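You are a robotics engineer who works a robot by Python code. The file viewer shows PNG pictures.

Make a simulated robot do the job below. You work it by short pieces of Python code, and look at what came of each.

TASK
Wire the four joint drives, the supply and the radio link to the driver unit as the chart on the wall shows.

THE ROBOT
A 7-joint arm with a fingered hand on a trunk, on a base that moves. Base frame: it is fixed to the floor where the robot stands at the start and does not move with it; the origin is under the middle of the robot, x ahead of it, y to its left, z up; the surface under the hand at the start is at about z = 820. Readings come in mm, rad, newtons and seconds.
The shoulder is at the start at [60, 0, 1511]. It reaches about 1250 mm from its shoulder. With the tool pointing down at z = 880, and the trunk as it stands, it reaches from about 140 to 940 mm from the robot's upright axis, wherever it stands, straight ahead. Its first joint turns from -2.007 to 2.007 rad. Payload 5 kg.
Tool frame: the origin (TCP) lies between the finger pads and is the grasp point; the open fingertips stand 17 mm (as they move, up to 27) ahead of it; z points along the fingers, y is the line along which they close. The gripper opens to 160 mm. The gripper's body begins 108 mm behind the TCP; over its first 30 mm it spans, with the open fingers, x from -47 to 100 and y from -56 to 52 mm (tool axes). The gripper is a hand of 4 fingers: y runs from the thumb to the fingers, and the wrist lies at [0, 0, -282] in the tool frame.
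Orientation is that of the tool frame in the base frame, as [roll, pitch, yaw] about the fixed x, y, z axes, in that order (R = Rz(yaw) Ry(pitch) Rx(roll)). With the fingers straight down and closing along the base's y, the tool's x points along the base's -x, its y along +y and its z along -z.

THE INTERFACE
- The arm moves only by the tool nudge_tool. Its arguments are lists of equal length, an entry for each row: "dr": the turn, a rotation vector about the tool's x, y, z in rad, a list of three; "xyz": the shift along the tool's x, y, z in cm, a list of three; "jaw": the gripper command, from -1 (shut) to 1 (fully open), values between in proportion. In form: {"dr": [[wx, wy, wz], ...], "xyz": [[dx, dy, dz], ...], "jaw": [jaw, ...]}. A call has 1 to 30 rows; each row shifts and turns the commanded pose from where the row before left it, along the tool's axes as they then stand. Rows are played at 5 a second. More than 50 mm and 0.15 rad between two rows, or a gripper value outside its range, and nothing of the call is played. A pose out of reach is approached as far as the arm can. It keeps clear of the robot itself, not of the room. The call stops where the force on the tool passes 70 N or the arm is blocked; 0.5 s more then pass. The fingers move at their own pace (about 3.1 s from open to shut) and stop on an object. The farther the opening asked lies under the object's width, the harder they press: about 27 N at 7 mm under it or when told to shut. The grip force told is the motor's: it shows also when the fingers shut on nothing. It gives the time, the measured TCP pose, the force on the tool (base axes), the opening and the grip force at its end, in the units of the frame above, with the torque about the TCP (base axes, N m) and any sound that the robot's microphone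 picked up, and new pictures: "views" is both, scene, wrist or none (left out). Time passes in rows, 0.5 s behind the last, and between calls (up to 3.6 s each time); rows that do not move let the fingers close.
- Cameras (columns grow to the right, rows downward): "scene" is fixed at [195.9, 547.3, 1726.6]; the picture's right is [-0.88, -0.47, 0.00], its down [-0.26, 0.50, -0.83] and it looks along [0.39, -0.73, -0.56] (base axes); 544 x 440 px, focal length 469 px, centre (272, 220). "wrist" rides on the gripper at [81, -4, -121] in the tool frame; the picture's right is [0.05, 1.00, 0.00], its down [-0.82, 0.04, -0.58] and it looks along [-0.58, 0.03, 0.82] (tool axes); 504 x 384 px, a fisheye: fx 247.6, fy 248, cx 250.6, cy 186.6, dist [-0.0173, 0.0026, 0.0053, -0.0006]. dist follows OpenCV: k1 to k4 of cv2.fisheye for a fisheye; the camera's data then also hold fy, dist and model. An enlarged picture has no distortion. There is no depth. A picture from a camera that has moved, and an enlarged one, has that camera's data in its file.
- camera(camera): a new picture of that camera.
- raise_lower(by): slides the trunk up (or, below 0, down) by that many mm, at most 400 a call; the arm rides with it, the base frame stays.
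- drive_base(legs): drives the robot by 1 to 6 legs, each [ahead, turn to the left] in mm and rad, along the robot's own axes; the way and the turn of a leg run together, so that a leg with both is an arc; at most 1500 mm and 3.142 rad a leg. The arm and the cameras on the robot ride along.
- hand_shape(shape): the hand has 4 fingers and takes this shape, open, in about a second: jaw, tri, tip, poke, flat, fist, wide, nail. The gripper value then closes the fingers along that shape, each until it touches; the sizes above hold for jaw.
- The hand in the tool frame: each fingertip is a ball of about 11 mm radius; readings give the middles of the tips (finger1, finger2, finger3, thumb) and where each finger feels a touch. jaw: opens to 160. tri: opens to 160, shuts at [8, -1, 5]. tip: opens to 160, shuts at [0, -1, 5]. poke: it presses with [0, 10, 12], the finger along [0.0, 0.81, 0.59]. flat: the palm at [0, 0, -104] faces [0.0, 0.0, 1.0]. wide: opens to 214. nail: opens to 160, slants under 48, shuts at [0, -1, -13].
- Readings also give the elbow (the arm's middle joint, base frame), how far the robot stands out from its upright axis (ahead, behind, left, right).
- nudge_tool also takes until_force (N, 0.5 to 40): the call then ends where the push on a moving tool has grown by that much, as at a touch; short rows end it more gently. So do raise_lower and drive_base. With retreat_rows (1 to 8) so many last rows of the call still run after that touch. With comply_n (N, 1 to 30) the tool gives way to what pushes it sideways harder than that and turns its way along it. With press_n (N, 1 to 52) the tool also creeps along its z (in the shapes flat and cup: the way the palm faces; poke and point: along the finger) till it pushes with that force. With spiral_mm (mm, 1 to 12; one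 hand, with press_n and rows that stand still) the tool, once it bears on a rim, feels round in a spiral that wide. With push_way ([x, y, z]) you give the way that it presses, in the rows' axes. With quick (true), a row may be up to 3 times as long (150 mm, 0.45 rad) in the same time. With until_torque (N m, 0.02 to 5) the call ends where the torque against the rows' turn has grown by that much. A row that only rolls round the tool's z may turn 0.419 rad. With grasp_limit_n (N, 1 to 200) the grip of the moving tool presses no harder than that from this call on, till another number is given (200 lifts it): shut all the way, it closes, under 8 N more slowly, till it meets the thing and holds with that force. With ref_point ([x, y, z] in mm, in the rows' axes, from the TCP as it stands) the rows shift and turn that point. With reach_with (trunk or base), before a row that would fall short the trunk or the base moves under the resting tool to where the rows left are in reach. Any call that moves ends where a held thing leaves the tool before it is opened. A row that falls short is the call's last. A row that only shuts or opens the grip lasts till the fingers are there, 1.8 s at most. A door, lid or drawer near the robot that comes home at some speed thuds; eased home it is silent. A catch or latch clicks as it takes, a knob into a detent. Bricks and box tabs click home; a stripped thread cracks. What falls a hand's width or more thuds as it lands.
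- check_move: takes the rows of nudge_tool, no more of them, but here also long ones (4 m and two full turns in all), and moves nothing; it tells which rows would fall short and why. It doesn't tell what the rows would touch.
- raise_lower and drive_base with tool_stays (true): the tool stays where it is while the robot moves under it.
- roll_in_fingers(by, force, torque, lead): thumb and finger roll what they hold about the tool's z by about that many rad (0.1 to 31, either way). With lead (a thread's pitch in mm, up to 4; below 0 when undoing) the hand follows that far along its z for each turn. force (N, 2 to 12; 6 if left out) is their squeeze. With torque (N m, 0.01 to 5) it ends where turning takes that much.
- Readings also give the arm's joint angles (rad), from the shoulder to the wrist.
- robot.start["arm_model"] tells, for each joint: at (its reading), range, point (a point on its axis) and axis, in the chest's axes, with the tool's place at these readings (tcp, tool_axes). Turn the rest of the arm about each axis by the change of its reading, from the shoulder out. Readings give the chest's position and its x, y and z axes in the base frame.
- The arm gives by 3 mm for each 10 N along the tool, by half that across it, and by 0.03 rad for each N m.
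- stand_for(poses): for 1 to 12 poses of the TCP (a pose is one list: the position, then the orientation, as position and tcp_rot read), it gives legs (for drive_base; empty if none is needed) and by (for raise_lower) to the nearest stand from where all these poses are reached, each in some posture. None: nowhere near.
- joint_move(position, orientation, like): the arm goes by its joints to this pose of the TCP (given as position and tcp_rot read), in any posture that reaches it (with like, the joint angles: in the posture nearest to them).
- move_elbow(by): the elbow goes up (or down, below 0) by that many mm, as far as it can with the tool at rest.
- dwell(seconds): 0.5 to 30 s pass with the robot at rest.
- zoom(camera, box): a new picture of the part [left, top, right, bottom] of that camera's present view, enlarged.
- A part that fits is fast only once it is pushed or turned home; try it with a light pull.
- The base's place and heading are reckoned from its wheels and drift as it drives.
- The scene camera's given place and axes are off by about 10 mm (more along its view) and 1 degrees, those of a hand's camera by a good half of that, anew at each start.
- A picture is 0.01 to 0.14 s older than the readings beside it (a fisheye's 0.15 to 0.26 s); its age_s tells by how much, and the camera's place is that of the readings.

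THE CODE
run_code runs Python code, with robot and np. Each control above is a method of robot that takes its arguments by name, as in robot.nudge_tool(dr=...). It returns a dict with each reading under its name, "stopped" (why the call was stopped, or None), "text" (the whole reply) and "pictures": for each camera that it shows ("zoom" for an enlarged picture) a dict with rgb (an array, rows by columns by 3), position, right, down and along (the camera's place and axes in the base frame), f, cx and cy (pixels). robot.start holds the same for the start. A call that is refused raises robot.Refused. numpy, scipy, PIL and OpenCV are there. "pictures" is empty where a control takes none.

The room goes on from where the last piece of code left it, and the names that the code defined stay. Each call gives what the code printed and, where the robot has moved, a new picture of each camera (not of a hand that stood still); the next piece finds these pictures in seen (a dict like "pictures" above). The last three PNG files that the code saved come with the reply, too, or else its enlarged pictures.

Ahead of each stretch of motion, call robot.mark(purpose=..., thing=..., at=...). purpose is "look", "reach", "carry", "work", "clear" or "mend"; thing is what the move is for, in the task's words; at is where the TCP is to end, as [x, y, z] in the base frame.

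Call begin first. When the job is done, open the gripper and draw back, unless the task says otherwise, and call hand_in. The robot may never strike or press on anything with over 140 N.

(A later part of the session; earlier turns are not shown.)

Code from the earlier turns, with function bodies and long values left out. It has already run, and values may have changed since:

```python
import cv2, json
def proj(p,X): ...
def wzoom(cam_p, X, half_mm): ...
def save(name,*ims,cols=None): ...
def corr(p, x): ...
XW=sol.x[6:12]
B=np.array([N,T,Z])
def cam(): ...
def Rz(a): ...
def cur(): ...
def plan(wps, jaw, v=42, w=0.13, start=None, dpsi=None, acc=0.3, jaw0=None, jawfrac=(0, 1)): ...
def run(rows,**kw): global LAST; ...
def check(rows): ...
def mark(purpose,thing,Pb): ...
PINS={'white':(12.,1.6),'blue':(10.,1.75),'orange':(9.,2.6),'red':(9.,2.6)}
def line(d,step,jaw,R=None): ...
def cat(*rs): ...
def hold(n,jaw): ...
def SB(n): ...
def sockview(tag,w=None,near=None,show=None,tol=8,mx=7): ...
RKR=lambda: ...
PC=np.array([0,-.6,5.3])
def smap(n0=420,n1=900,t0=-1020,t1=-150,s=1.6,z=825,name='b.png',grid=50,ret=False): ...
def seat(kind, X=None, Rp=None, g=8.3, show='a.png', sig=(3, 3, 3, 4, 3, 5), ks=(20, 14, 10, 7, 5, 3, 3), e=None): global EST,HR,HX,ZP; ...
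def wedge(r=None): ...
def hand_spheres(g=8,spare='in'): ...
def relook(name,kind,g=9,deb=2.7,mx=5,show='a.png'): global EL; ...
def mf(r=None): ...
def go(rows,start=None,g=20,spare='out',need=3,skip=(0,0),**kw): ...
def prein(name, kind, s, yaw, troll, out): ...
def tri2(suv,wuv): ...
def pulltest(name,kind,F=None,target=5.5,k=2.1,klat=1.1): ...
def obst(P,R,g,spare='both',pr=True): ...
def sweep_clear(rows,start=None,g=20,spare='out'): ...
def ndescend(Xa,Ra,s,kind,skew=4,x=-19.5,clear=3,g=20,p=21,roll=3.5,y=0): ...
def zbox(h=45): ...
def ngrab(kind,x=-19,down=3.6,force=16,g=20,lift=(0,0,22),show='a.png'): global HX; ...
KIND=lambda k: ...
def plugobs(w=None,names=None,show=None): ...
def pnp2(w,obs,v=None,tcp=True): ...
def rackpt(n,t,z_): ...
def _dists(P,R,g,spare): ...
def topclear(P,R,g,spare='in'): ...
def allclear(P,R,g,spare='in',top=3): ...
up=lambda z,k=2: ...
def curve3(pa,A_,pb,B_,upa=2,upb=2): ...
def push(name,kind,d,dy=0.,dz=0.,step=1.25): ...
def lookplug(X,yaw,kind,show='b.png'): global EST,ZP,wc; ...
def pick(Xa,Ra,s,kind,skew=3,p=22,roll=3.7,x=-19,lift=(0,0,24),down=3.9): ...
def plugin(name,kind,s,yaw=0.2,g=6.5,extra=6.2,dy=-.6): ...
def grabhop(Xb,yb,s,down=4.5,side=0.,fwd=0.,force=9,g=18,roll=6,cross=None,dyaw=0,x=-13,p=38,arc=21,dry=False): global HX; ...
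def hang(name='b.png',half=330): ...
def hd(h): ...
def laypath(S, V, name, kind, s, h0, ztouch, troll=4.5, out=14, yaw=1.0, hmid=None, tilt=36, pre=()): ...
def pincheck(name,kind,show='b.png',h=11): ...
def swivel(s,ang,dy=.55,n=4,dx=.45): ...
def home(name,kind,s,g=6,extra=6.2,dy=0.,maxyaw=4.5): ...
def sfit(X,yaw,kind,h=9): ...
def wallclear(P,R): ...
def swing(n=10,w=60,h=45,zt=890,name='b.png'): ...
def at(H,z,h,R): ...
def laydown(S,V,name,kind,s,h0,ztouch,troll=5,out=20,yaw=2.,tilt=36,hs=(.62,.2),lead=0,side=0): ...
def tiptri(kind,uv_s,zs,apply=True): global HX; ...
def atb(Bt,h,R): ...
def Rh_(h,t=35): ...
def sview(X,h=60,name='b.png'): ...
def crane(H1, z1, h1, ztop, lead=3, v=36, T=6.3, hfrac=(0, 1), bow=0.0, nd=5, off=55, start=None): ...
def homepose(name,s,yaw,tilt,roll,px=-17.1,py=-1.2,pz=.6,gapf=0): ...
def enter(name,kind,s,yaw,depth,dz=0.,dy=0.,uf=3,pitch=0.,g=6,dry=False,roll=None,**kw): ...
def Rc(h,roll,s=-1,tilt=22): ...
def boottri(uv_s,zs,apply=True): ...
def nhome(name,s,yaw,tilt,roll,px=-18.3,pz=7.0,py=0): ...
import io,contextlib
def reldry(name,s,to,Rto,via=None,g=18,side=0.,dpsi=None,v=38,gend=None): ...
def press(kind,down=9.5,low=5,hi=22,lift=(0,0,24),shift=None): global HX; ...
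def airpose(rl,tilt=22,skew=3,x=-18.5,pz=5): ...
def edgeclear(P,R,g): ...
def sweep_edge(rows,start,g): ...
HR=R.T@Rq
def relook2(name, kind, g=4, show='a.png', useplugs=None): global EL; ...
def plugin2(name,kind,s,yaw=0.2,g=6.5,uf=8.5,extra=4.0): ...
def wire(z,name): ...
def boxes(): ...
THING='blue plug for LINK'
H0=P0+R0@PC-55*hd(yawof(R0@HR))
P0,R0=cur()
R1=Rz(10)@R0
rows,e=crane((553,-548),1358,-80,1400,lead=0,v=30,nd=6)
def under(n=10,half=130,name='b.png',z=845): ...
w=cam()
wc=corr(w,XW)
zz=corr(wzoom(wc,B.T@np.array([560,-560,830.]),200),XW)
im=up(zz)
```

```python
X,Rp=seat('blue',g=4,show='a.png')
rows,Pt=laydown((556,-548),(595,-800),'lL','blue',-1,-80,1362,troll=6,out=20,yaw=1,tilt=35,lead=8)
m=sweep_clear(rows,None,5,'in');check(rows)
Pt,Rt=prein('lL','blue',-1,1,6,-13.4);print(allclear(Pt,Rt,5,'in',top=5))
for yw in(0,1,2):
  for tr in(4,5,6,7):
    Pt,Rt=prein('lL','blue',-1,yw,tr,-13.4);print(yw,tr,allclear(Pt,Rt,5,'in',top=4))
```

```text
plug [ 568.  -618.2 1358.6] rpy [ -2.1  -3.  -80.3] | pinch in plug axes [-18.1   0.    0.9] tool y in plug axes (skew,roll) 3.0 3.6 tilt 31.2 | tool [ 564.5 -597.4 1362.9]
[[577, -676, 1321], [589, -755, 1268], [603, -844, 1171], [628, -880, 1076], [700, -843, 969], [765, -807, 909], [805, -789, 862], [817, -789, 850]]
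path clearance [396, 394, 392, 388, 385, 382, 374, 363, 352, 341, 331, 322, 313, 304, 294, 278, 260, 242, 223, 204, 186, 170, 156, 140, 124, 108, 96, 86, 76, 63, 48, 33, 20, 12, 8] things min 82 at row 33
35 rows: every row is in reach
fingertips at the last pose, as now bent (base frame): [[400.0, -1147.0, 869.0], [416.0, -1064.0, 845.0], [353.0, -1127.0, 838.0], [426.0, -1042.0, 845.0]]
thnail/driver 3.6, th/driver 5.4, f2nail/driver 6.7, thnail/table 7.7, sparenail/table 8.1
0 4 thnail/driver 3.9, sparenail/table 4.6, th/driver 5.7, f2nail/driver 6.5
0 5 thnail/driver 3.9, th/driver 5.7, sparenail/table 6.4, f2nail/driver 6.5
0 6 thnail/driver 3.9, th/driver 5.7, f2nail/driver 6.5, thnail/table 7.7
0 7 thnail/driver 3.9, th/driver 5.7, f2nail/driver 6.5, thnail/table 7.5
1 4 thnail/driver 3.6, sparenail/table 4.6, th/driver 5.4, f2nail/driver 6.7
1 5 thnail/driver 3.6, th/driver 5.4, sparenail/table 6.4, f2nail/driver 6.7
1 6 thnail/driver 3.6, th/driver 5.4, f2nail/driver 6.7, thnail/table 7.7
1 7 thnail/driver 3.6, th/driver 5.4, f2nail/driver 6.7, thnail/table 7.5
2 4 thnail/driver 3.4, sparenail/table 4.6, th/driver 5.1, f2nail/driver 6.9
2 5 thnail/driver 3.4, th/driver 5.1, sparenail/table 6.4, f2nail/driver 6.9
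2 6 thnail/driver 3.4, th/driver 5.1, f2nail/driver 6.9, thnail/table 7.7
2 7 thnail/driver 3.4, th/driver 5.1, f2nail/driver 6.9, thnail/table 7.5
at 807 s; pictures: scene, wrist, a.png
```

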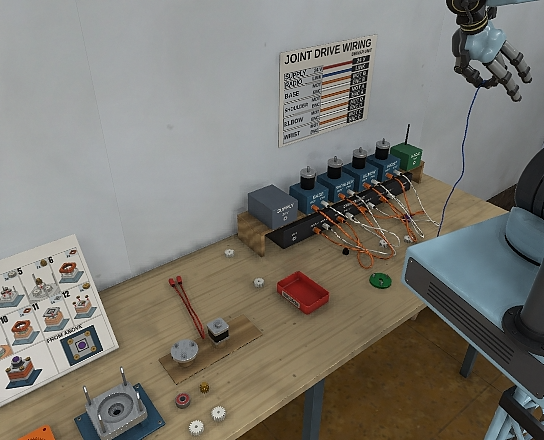

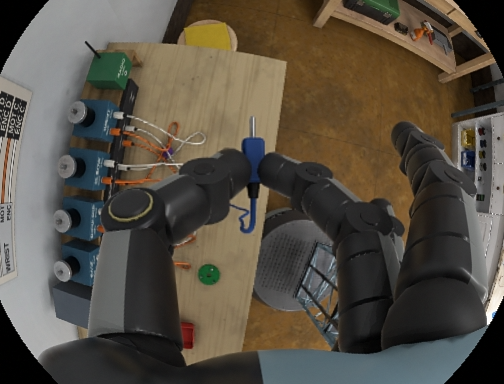

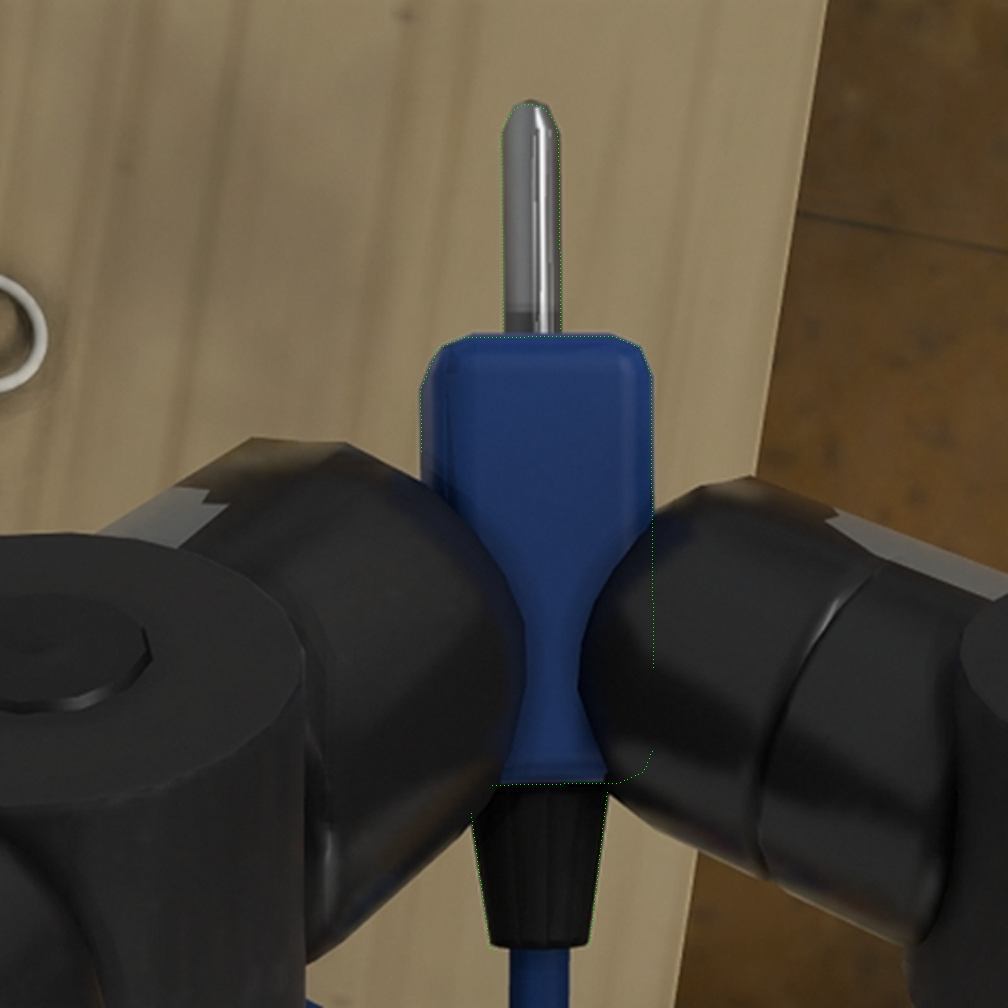

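```python
for k in('uWE','uWM','lDE','lDM','lL','uL'): print(k,SB(k))
zs=sview([770,-740,880],35,'b.png');w=cam();wc=corr(w,XW);zz=corr(wzoom(wc,B.T@np.array([760,-740,880.]),140),XW);save('c.png',up(zz))
Pt,Rt=prein('lL','blue',-1,1,6,-13.4);C,rr,nm=hand_spheres(5,'in');W=C@Rt.T+Pt
for a,b_,c_ in zip(nm,np.round(W),rr):
    if b_[1]+c_>-765 and b_[2]<1000: print(a,b_,c_)
```

```text
uWE [ 872.5 -716.1  938.3]
uWM [ 872.7 -674.1  938.3]
lDE [ 872.6 -701.1  844.3]
lDM [ 872.7 -659.1  844.3]
lL [ 872.2 -790.1  844.3]
uL [ 872.  -830.1  938.3]
th [ 854. -775.  844.] 12.6
th [ 852. -772.  849.] 12.7
th [ 849. -768.  853.] 12.8
th [ 846. -765.  858.] 12.9
th [ 843. -762.  862.] 13.0
th [ 843. -762.  862.] 13.0
th [ 840. -753.  868.] 13.5
th [ 836. -744.  874.] 14.0
th [ 833. -735.  880.] 14.5
th [ 829. -726.  886.] 15.0
th [ 829. -726.  886.] 15.0
th [ 821. -731.  899.] 15.25
th [ 814. -735.  912.] 15.5
th [ 806. -739.  925.] 15.75
th [ 798. -743.  938.] 16.0
palm [ 768. -740.  934.] 21.0
palm [ 753. -737.  957.] 21.0
palm [ 765. -774.  937.] 21.0
palm [ 751. -770.  961.] 21.0
palm [ 792. -740.  948.] 21.0
palm [ 777. -737.  972.] 21.0
palm [ 789. -774.  952.] 21.0
palm [ 775. -771.  975.] 21.0
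palm [ 816. -741.  963.] 21.0
palm [ 801. -737.  986.] 21.0
palm [ 813. -774.  966.] 21.0
palm [ 799. -771.  990.] 21.0
box [ 737. -773.  929.] 13.0
box [ 726. -770.  948.] 13.0
at 807 s; pictures: b.png, c.png
```

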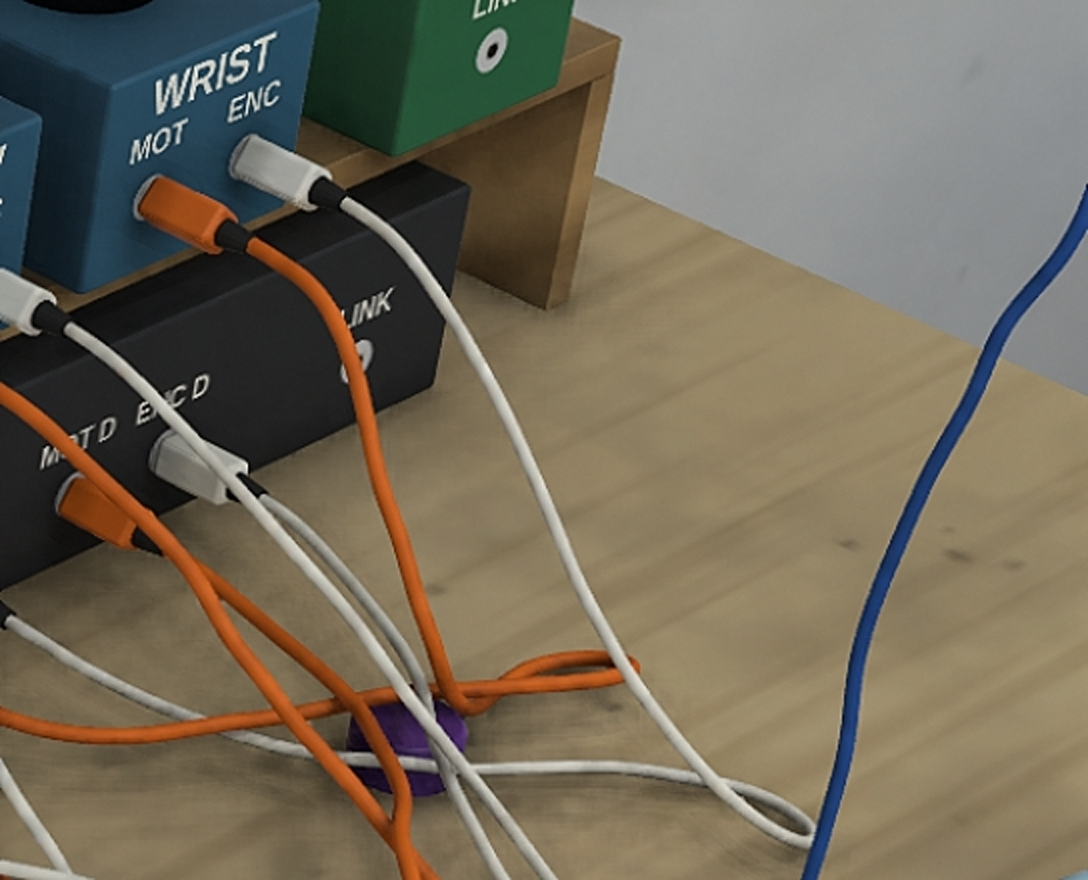

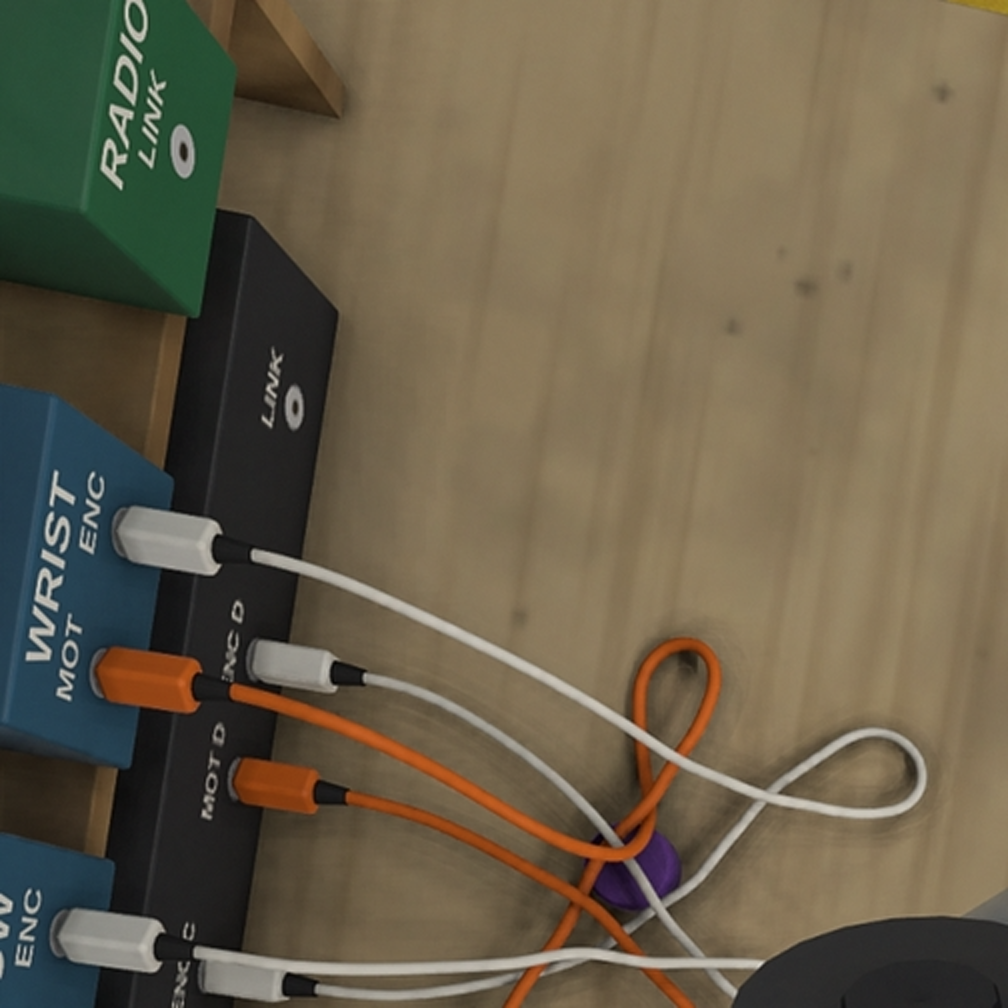

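```python
rows,Pt=laydown((556,-548),(595,-800),'lL','blue',-1,-80,1362,troll=6,out=18,yaw=.3,tilt=33,lead=8,side=-14)
mark('carry',THING,Pt);r=go(rows,g=5,spare='in',need=4)
F0=mf()
X,Rp=relook('lL','blue',g=4,deb=0)
zs=pincheck('lL','blue',show='b.png');smap(name='c.png')
```

```text
[[577, -676, 1321], [589, -756, 1268], [603, -844, 1171], [628, -880, 1076], [700, -858, 969], [765, -821, 909], [807, -794, 862], [819, -790, 850]]
path clearance [396, 394, 392, 388, 385, 382, 374, 363, 352, 341, 332, 322, 313, 304, 294, 277, 260, 241, 222, 203, 185, 168, 154, 139, 122, 108, 97, 87, 76, 61, 47, 32, 20, 12, 8] things min 83 at row 34
35 rows: every row is in reach
fingertips at the last pose, as now bent (base frame): [[402.0, -1149.0, 869.0], [417.0, -1065.0, 845.0], [355.0, -1129.0, 839.0], [428.0, -1043.0, 845.0]]
t 811.5 P [ 616.9 -875.  1103.7] psi 100.8 F [ 0.8  0.4 -0.8] gap 4.0 12.6 q [ 1.44  1.28  1.27  1.75  1.21 -1.28  0.03] ch 1351.1 stopped: None
   > touch: [-, [-0.4, 4.9, 5.5], -, [-1.2, -7.3, 4.0]]
   > joints allow a turn about the tool's z of: [3.316, -3.142]
t 815.8 P [ 816.5 -787.6  849.1] psi 178.5 F [ 0.2 -1.   0.6] gap 4.5 12.0 q [ 1.22  1.6   1.04  1.38  1.44 -0.5  -1.43] ch 1355.7 stopped: None
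   > touch: [-, [-0.7, 5.6, 5.1], -, [0.4, -6.9, 4.4]]
   > joints allow a turn about the tool's z of: [3.491, -1.571]
   mean F (bench) [ 0.2 -1.   0.6]
pnp ['lL'] cost 0.4 shift [ 0.9 -0.   0.3] turn [0.1  0.01 0.  ]
plug [ 838.4 -788.3  843.6] rpy [-0.1 -1.6  0.5] | pinch in plug axes [-18.2   0.6   1.4] tool y in plug axes (skew,roll) 3.6 5.9 tilt 29.6 | tool [ 817.4 -787.9  849. ]
tip-socket [-19.9   1.9  -0.4] face gap 33.8
at 816 s; pictures: scene, wrist, a.png, b.png, c.png
```

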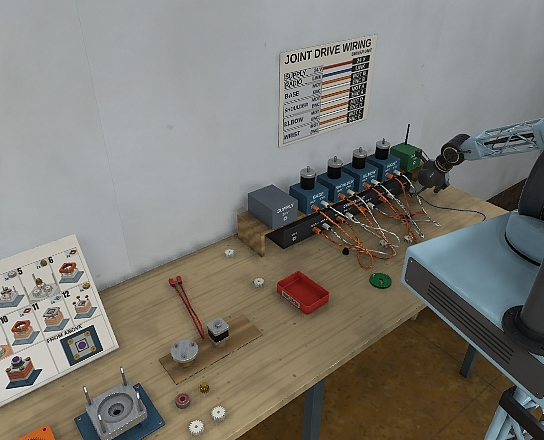

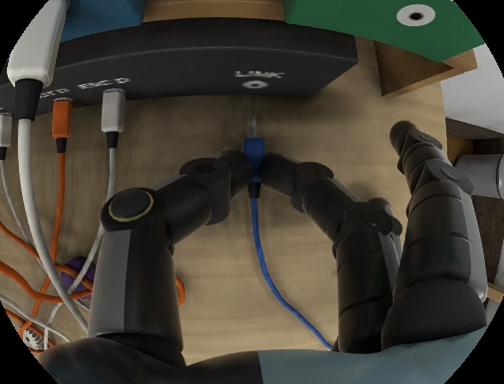

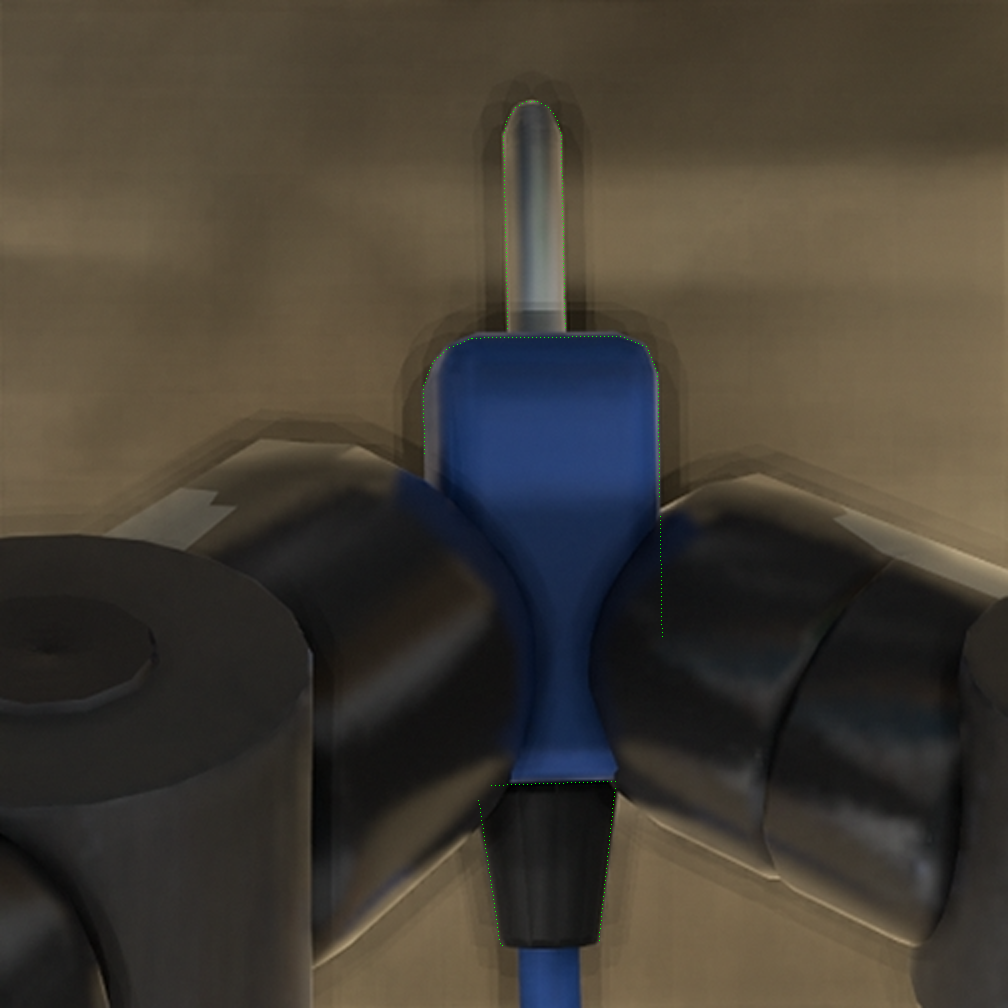

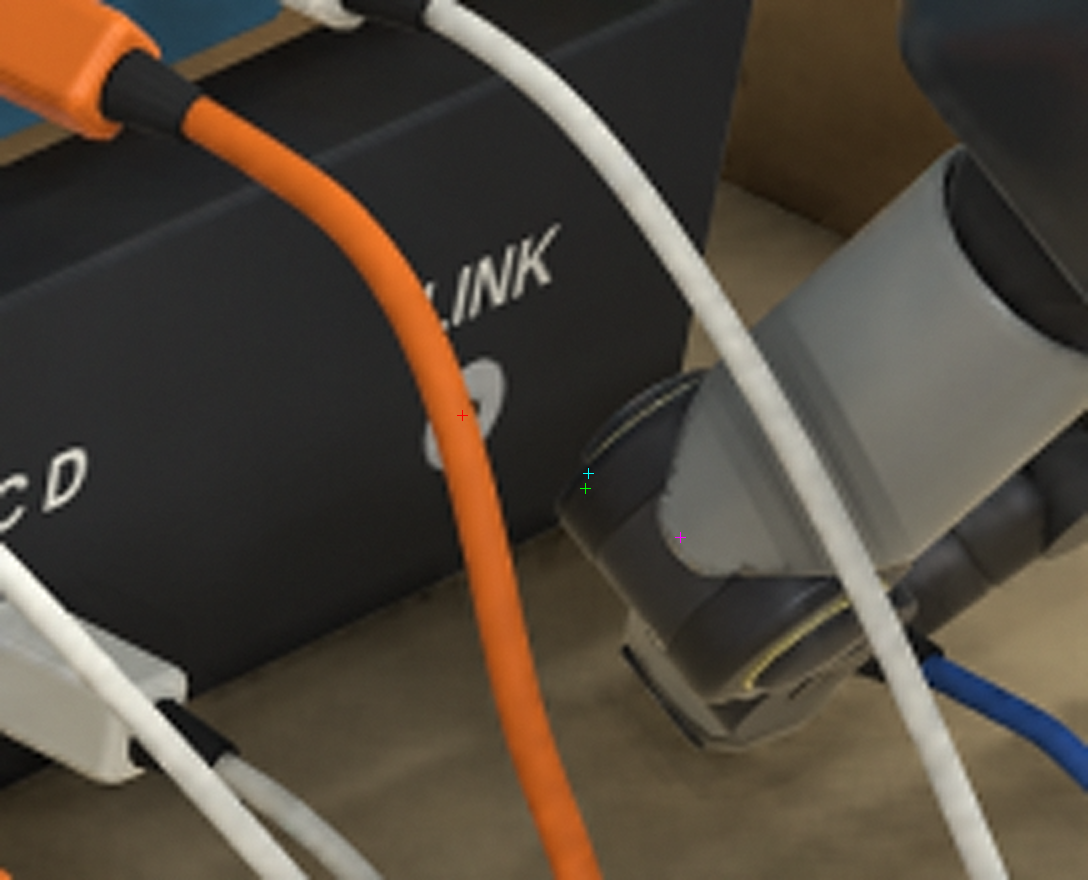

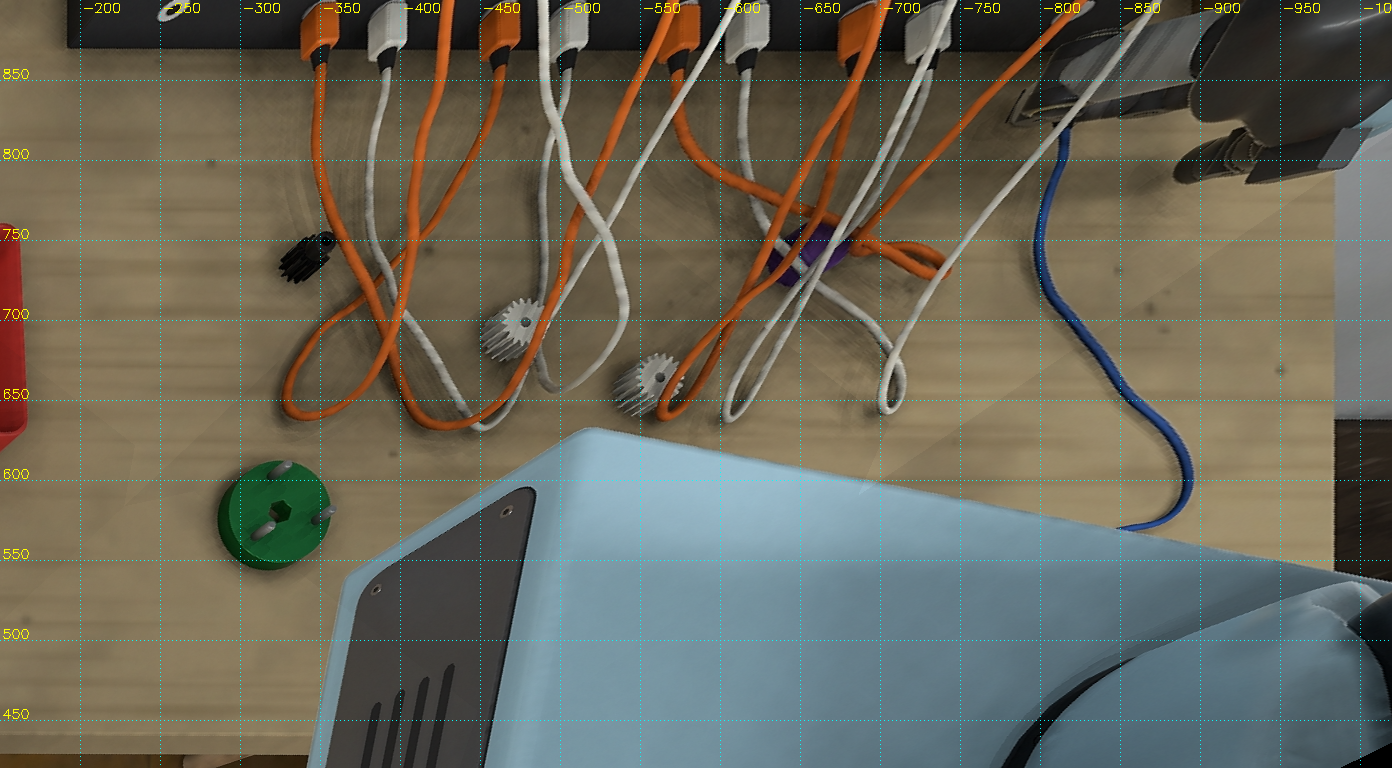

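```python
boottri((929,662),zs,apply=False)
w,obs=plugobs()
v=sockview('lL',near='lL');EL2=pnp2(w,obs,v)
X,Rp=seat('blue',g=4,sig=(3,3,3,4,4,6),e=EL2,show='a.png',ks=(8,6,4,3,3));print('tip-socket',X+13.9*Rp[:,0]-SB('lL'))
boottri((929,662),zs,apply=False)
```

```text
boot by two cameras [ 802.7 -788.6  842.9] [0.14, 0.14] model [ 802.8 -788.6  842.5] along ray -0.3
lDM [-1.9  0.4  0. ] [27.4 -0.9  0.4]
lDE [-0.4  0.4  0.1] [ 5.3 -0.1 -0. ]
pnp2 ['lDM', 'lDE'] ['lL'] cost 4.0 shift [ 1.2 -0.  -0.2] turn [0.06 0.03 0.04]
plug [ 838.6 -788.4  843. ] rpy [ 0.2 -1.9  0.4] | pinch in plug axes [-18.2   0.6   1.5] tool y in plug axes (skew,roll) 3.6 6.2 tilt 29.3 | tool [ 817.6 -787.9  848.5]
tip-socket [-19.7   1.9  -0.9]
boot by two cameras [ 802.9 -788.7  842.8] [0.26, 0.26] model [ 803.  -788.7  841.8] along ray -1.0
at 816 s; pictures: a.png
```

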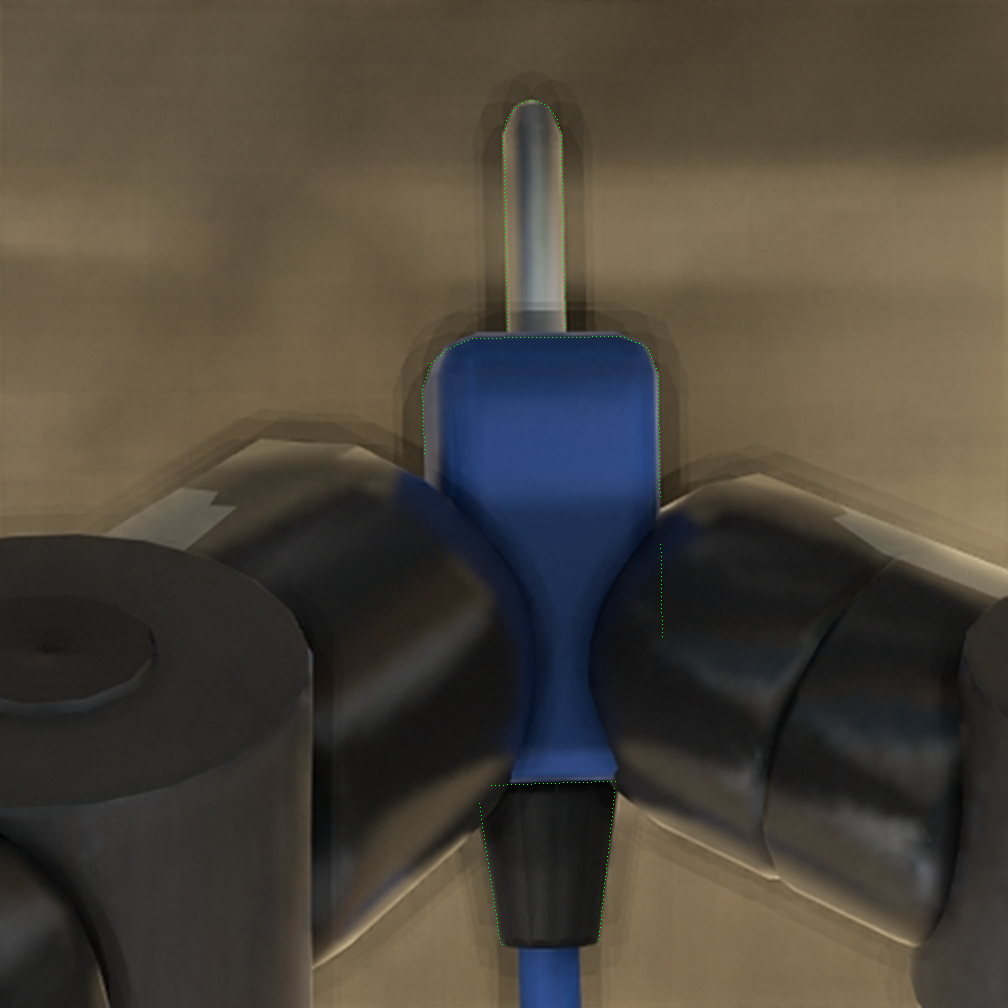

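```python
X,Rp=relook('lL','blue',g=4,deb=.3)
enter('lL','blue',-1,.2,12.9,g=4.5,dry=True)
ok=plugin('lL','blue',-1,yaw=.2,g=4.5,extra=5.5,dy=-.3);print(ok)
```

```text
pnp ['lL'] cost 0.4 shift [ 0.9 -0.   0.3] turn [0.1  0.01 0.  ]
plug [ 838.4 -788.3  843.6] rpy [ 0.1 -2.   0.5] | pinch in plug axes [-18.2   0.6   1.5] tool y in plug axes (skew,roll) 3.6 6.1 tilt 29.3 | tool [ 817.4 -787.9  849. ]
tip-socket [-20.   2.   0.] face gap 33.9
at the mouth: thnail/driver 4.5, th/driver 6.0, f2nail/driver 7.5, thnail/table 8.1 | home: thnail/driver 3.5, th/driver 5.0, f2nail/driver 6.5
at the mouth: thnail/driver 4.5, th/driver 6.0, f2nail/driver 7.5, thnail/table 8.1 | home: thnail/driver 3.5, th/driver 5.0, f2nail/driver 6.5
t 818.5 P [ 837.3 -789.2  849.6] psi 177.5 F [-2.4  0.4 -0.4] gap 4.5 23.2 q [ 1.17  1.6   1.04  1.32  1.49 -0.55 -1.45] ch 1355.7 stopped: stopped in row 11: the force on the tool changed by as much as was asked; the commanded pose now lies on the row's line, as far along as the tool got
   > touch: [-, [0.6, 6.2, 4.8], -, [-0.4, -6.3, 3.8]]
   > joints allow a turn about the tool's z of: [4.538, -1.571]
   > stopped in row 11: the force on the tool changed by as much as was asked; the commanded pose now lies on the row's line, as far along as the tool got
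   mean F (bench) [-2.4  0.4 -0.4]
   wedge: f2 x 21 z -4 deg (r 3.4) | th x -15 z 9 deg (r 6.1)
pnp [] cost 0.0 shift [0. 0. 0.] turn [0. 0. 0.]
plug [ 857.8 -790.7  842.4] rpy [-0.7  0.2 -0.7] | pinch in plug axes [-17.8   0.5   1.2] tool y in plug axes (skew,roll) 3.4 5.5 tilt 29.3 | tool [ 837.4 -789.9  848.3]
tip-socket [-0.5 -0.7 -2. ] face gap 14.4
CHECK: not inside
None
at 818 s; pictures: scene, wrist, a.png, c.png
```

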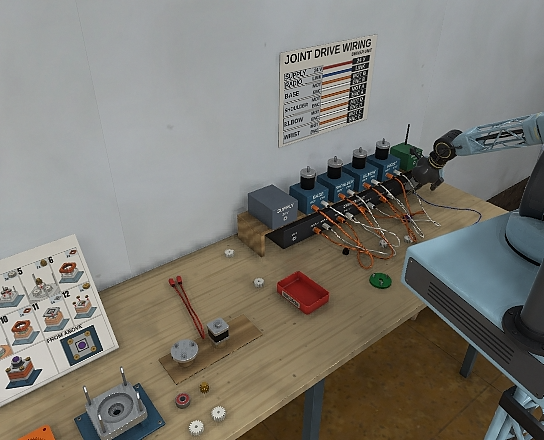

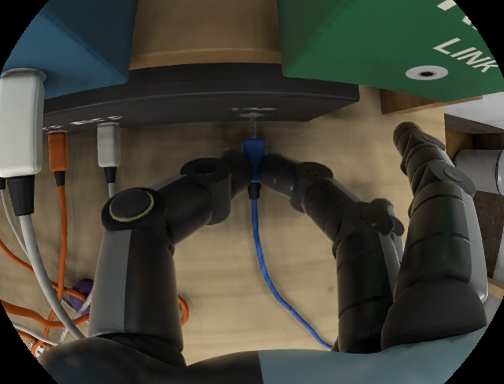

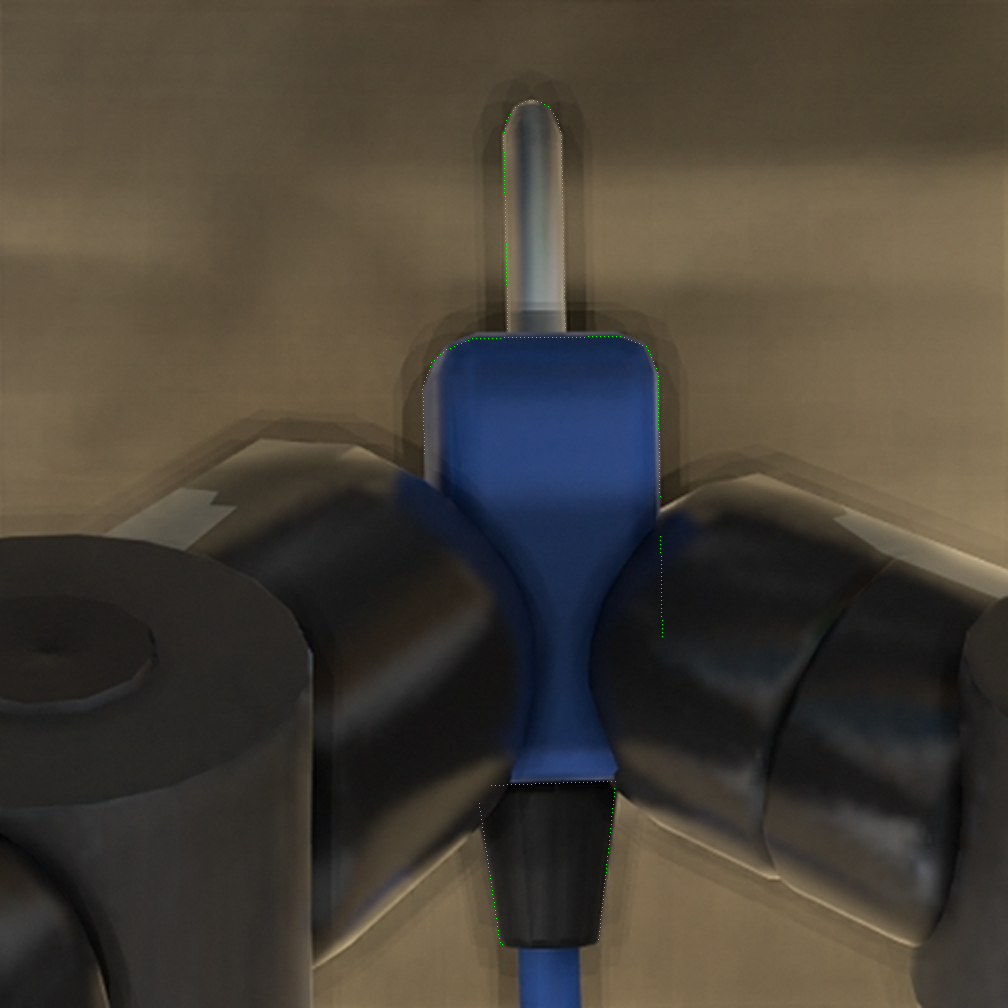

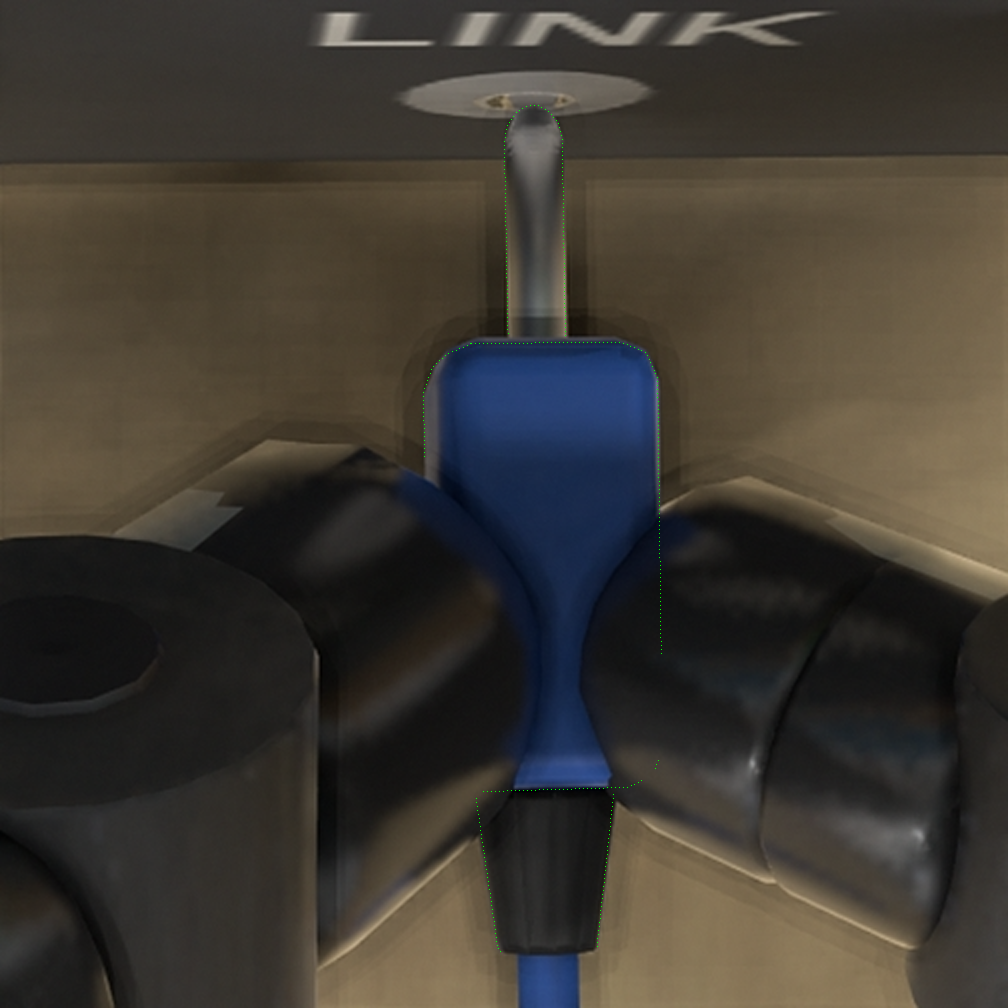

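```python
w,obs=plugobs();EL=pnp2(w,obs)
X,Rp=seat('blue',g=4.5,sig=(2,2,.3,2,.3,6),e=EL,show=None,ks=(6,4,3,3));print('tip-socket',X+13.9*Rp[:,0]-SB('lL'))
wc=corr(corr(w,XW),EL);zz=corr(corr(wzoom(wc,B.T@SB('lL'),14),XW),EL);im=up(zz)
for dz_,col in((0,(255,0,0)),(-2,(0,255,0)),(2,(0,255,255))):
    q=proj(zz,B.T@(SB('lL')+[0,0,dz_]))*2;cv2.drawMarker(im,(int(q[0]),int(q[1])),col,0,15)
save('a.png',im);zs=pincheck('lL','blue',show='b.png')
```

```text
lDM [-0.8 -1.   0.2] [28.7 -1.3  0.3]
lDE [-0.5 -0.4  0.1] [ 7.1 -0.4  0.1]
pnp2 ['lDM', 'lDE']  cost 0.3 shift [0.3 0.2 0.7] turn [ 0.02 -0.    0.03]
plug [ 858.2 -790.5  843.2] rpy [-1.4  0.1 -0.7] | pinch in plug axes [-17.8   0.4   1.2] tool y in plug axes (skew,roll) 3.4 4.7 tilt 29.2 | tool [ 837.8 -789.7  849.1]
tip-socket [-0.1 -0.5 -1.2]
at 818 s; pictures: a.png, b.png
```

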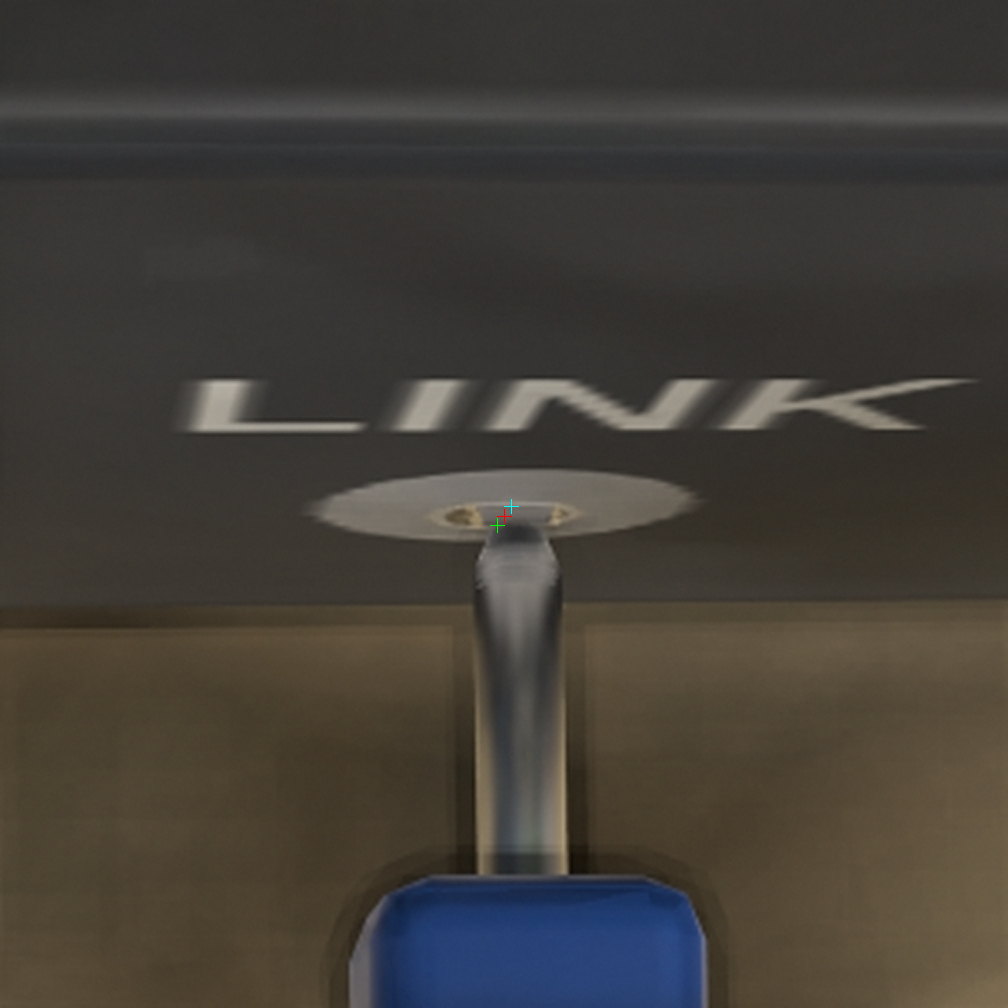

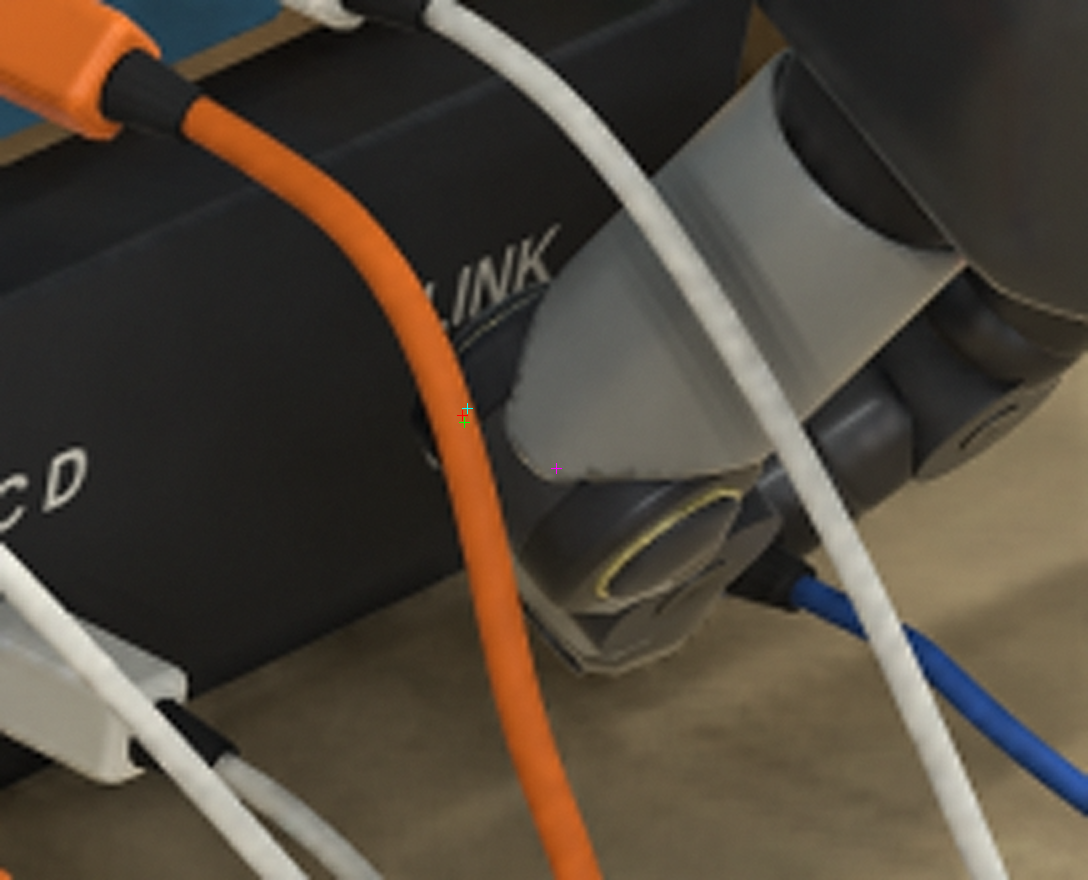

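```python
P0,R0=cur();Rp=R0@HR
rows=cat(line([-2.2,.2,.4],3,-1,R0),line([0,.6,1.3],3,-1,R0),line([14.5,0,0],1.1,-1,R0),hold(2,-1))
mark('work','blue plug into socket LINK',P0+[12.3,.8,1.7])
r=run(rows,until_force=4.5);mf();wedge()
w,obs=plugobs();EL=pnp2(w,obs)
X,Rp=seat('blue',g=4.5,sig=(2,2,.3,2,.3,6),e=EL,show='a.png',ks=(8,6,4,3,3));print('tip-socket',X+13.9*Rp[:,0]-SB('lL'))
```

```text
t 821.8 P [ 845.1 -788.5  850.9] psi 177.5 F [-1.9 -0.6 -0.1] gap 4.4 27.0 q [ 1.15  1.6   1.05  1.31  1.5  -0.55 -1.45] ch 1355.7 stopped: stopped in row 14: the force on the tool changed by as much as was asked; the commanded pose now lies on the row's line, as far along as the tool got
   > touch: [-, [0.3, 6.0, 4.6], -, [-0.2, -6.5, 3.5]]
   > joints allow a turn about the tool's z of: [4.538, -1.571]
   > stopped in row 14: the force on the tool changed by as much as was asked; the commanded pose now lies on the row's line, as far along as the tool got
   mean F (bench) [-1.9 -0.6 -0.1]
   wedge: f2 x 15 z -7 deg (r 3.5) | th x 0 z 4 deg (r 6.1)
lDM [ 0.2 -1.4  0.1] [28.4 -1.1  0.5]
lDE [ 0.3 -0.9 -0. ] [ 7.  -0.4  0.1]
pnp2 ['lDM', 'lDE']  cost 0.3 shift [-0.4  0.5  0.8] turn [ 0.01 -0.05  0.01]
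plug [ 866.2 -789.7  845. ] rpy [-0.4  0.  -1.5] | pinch in plug axes [-17.7   1.1   1.1] tool y in plug axes (skew,roll) 2.6 5.7 tilt 29.3 | tool [ 846.  -788.1  850.8]
tip-socket [8.  0.  0.7]
at 822 s; pictures: scene, wrist, a.png
```

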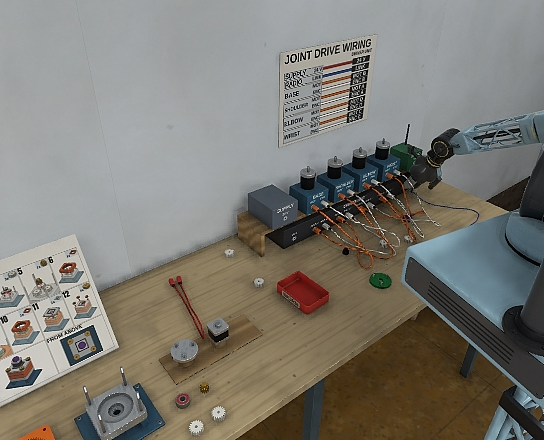

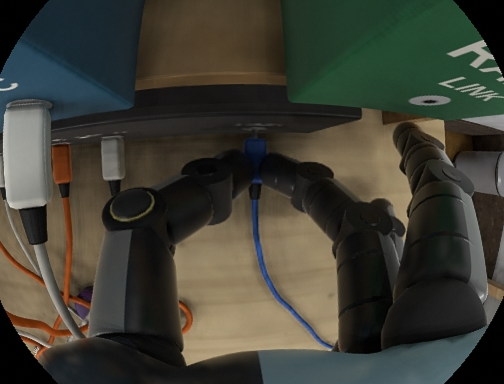

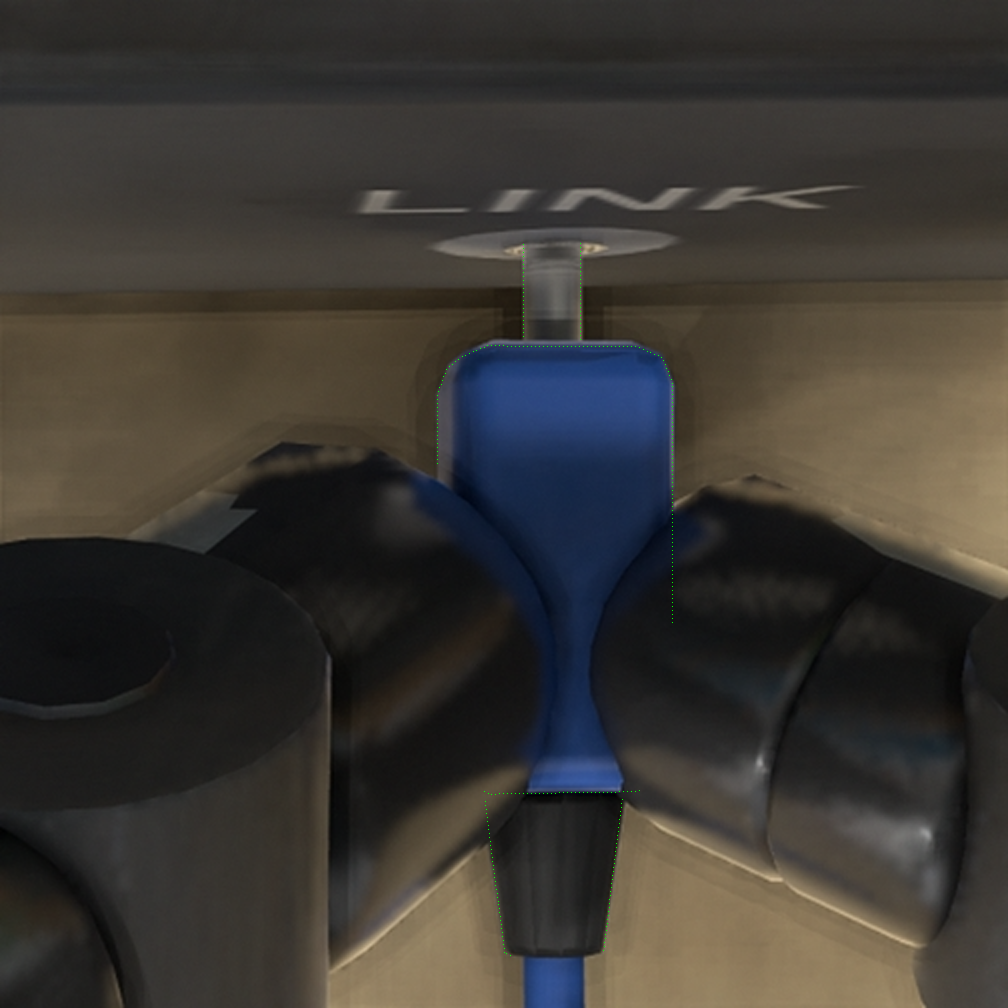

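```python
r,F=push('lL','blue',5.9+5.5,dy=-.4)
def relookp(name,kind,g=4.5,show='b.png'):
    global EL
    with contextlib.redirect_stdout(io.StringIO()): w,obs=plugobs()
    EL=pnp2(w,obs);X,Rp=seat(kind,g=g,sig=(2,2,.3,2,.3,6),e=EL,show=show,ks=(8,6,4,3,3));print('tip-socket',X+PINS[kind][0]*Rp[:,0]-SB(name),'face gap %.1f'%((SB(name)-X)@RKR()[:,0]));return X,Rp
X,Rp=relookp('lL','blue')
if 'snap' in r['text'] or 'click' in r['text']: F=pulltest('lL','blue',F=F-F0*[0,1,1],target=5.)
```

```text
t 824.3 P [ 851.9 -789.2  850.6] psi 177.5 F [-11.8   1.9   0.3] gap 4.1 26.5 q [ 1.14  1.61  1.05  1.28  1.51 -0.56 -1.47] ch 1354.2 stopped: None
   > mean force: [-9.71, 6.26, 0.35]
   > touch: [-, [0.2, 6.9, 5.0], -, [0.2, -7.3, 3.7]]
   > joints allow a turn about the tool's z of: [4.538, -1.396]
   > heard: snap
   mean F (bench) [-11.4   1.7   0.3]
pnp2 ['lDM', 'lDE']  cost 0.2 shift [-0.3  0.2  0.3] turn [ 0.01 -0.03  0.01]
plug [ 872.1 -789.7  844.9] rpy [-1.3  0.3  0.3] | pinch in plug axes [-17.    0.7   1.1] tool y in plug axes (skew,roll) 4.5 4.8 tilt 29.1 | tool [ 852.5 -789.   850.8]
tip-socket [13.8  0.5  0.5] face gap 0.1
t 825.4 P [ 851.  -788.4  850.4] psi 177.4 F [ 4.  -3.3 -0.4] gap 4.0 27.0 q [ 1.14  1.6   1.05  1.29  1.5  -0.55 -1.45] ch 1355.4 stopped: None
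   > mean force: [2.81, -4.71, -0.22]
   > touch: [-, [-0.2, 6.2, 5.1], -, [0.0, -7.0, 3.5]]
   > joints allow a turn about the tool's z of: [4.538, -1.396]
   mean F (bench) [ 4.5 -3.1 -0.2]
at 825 s; pictures: scene, wrist, b.png, a.png
```

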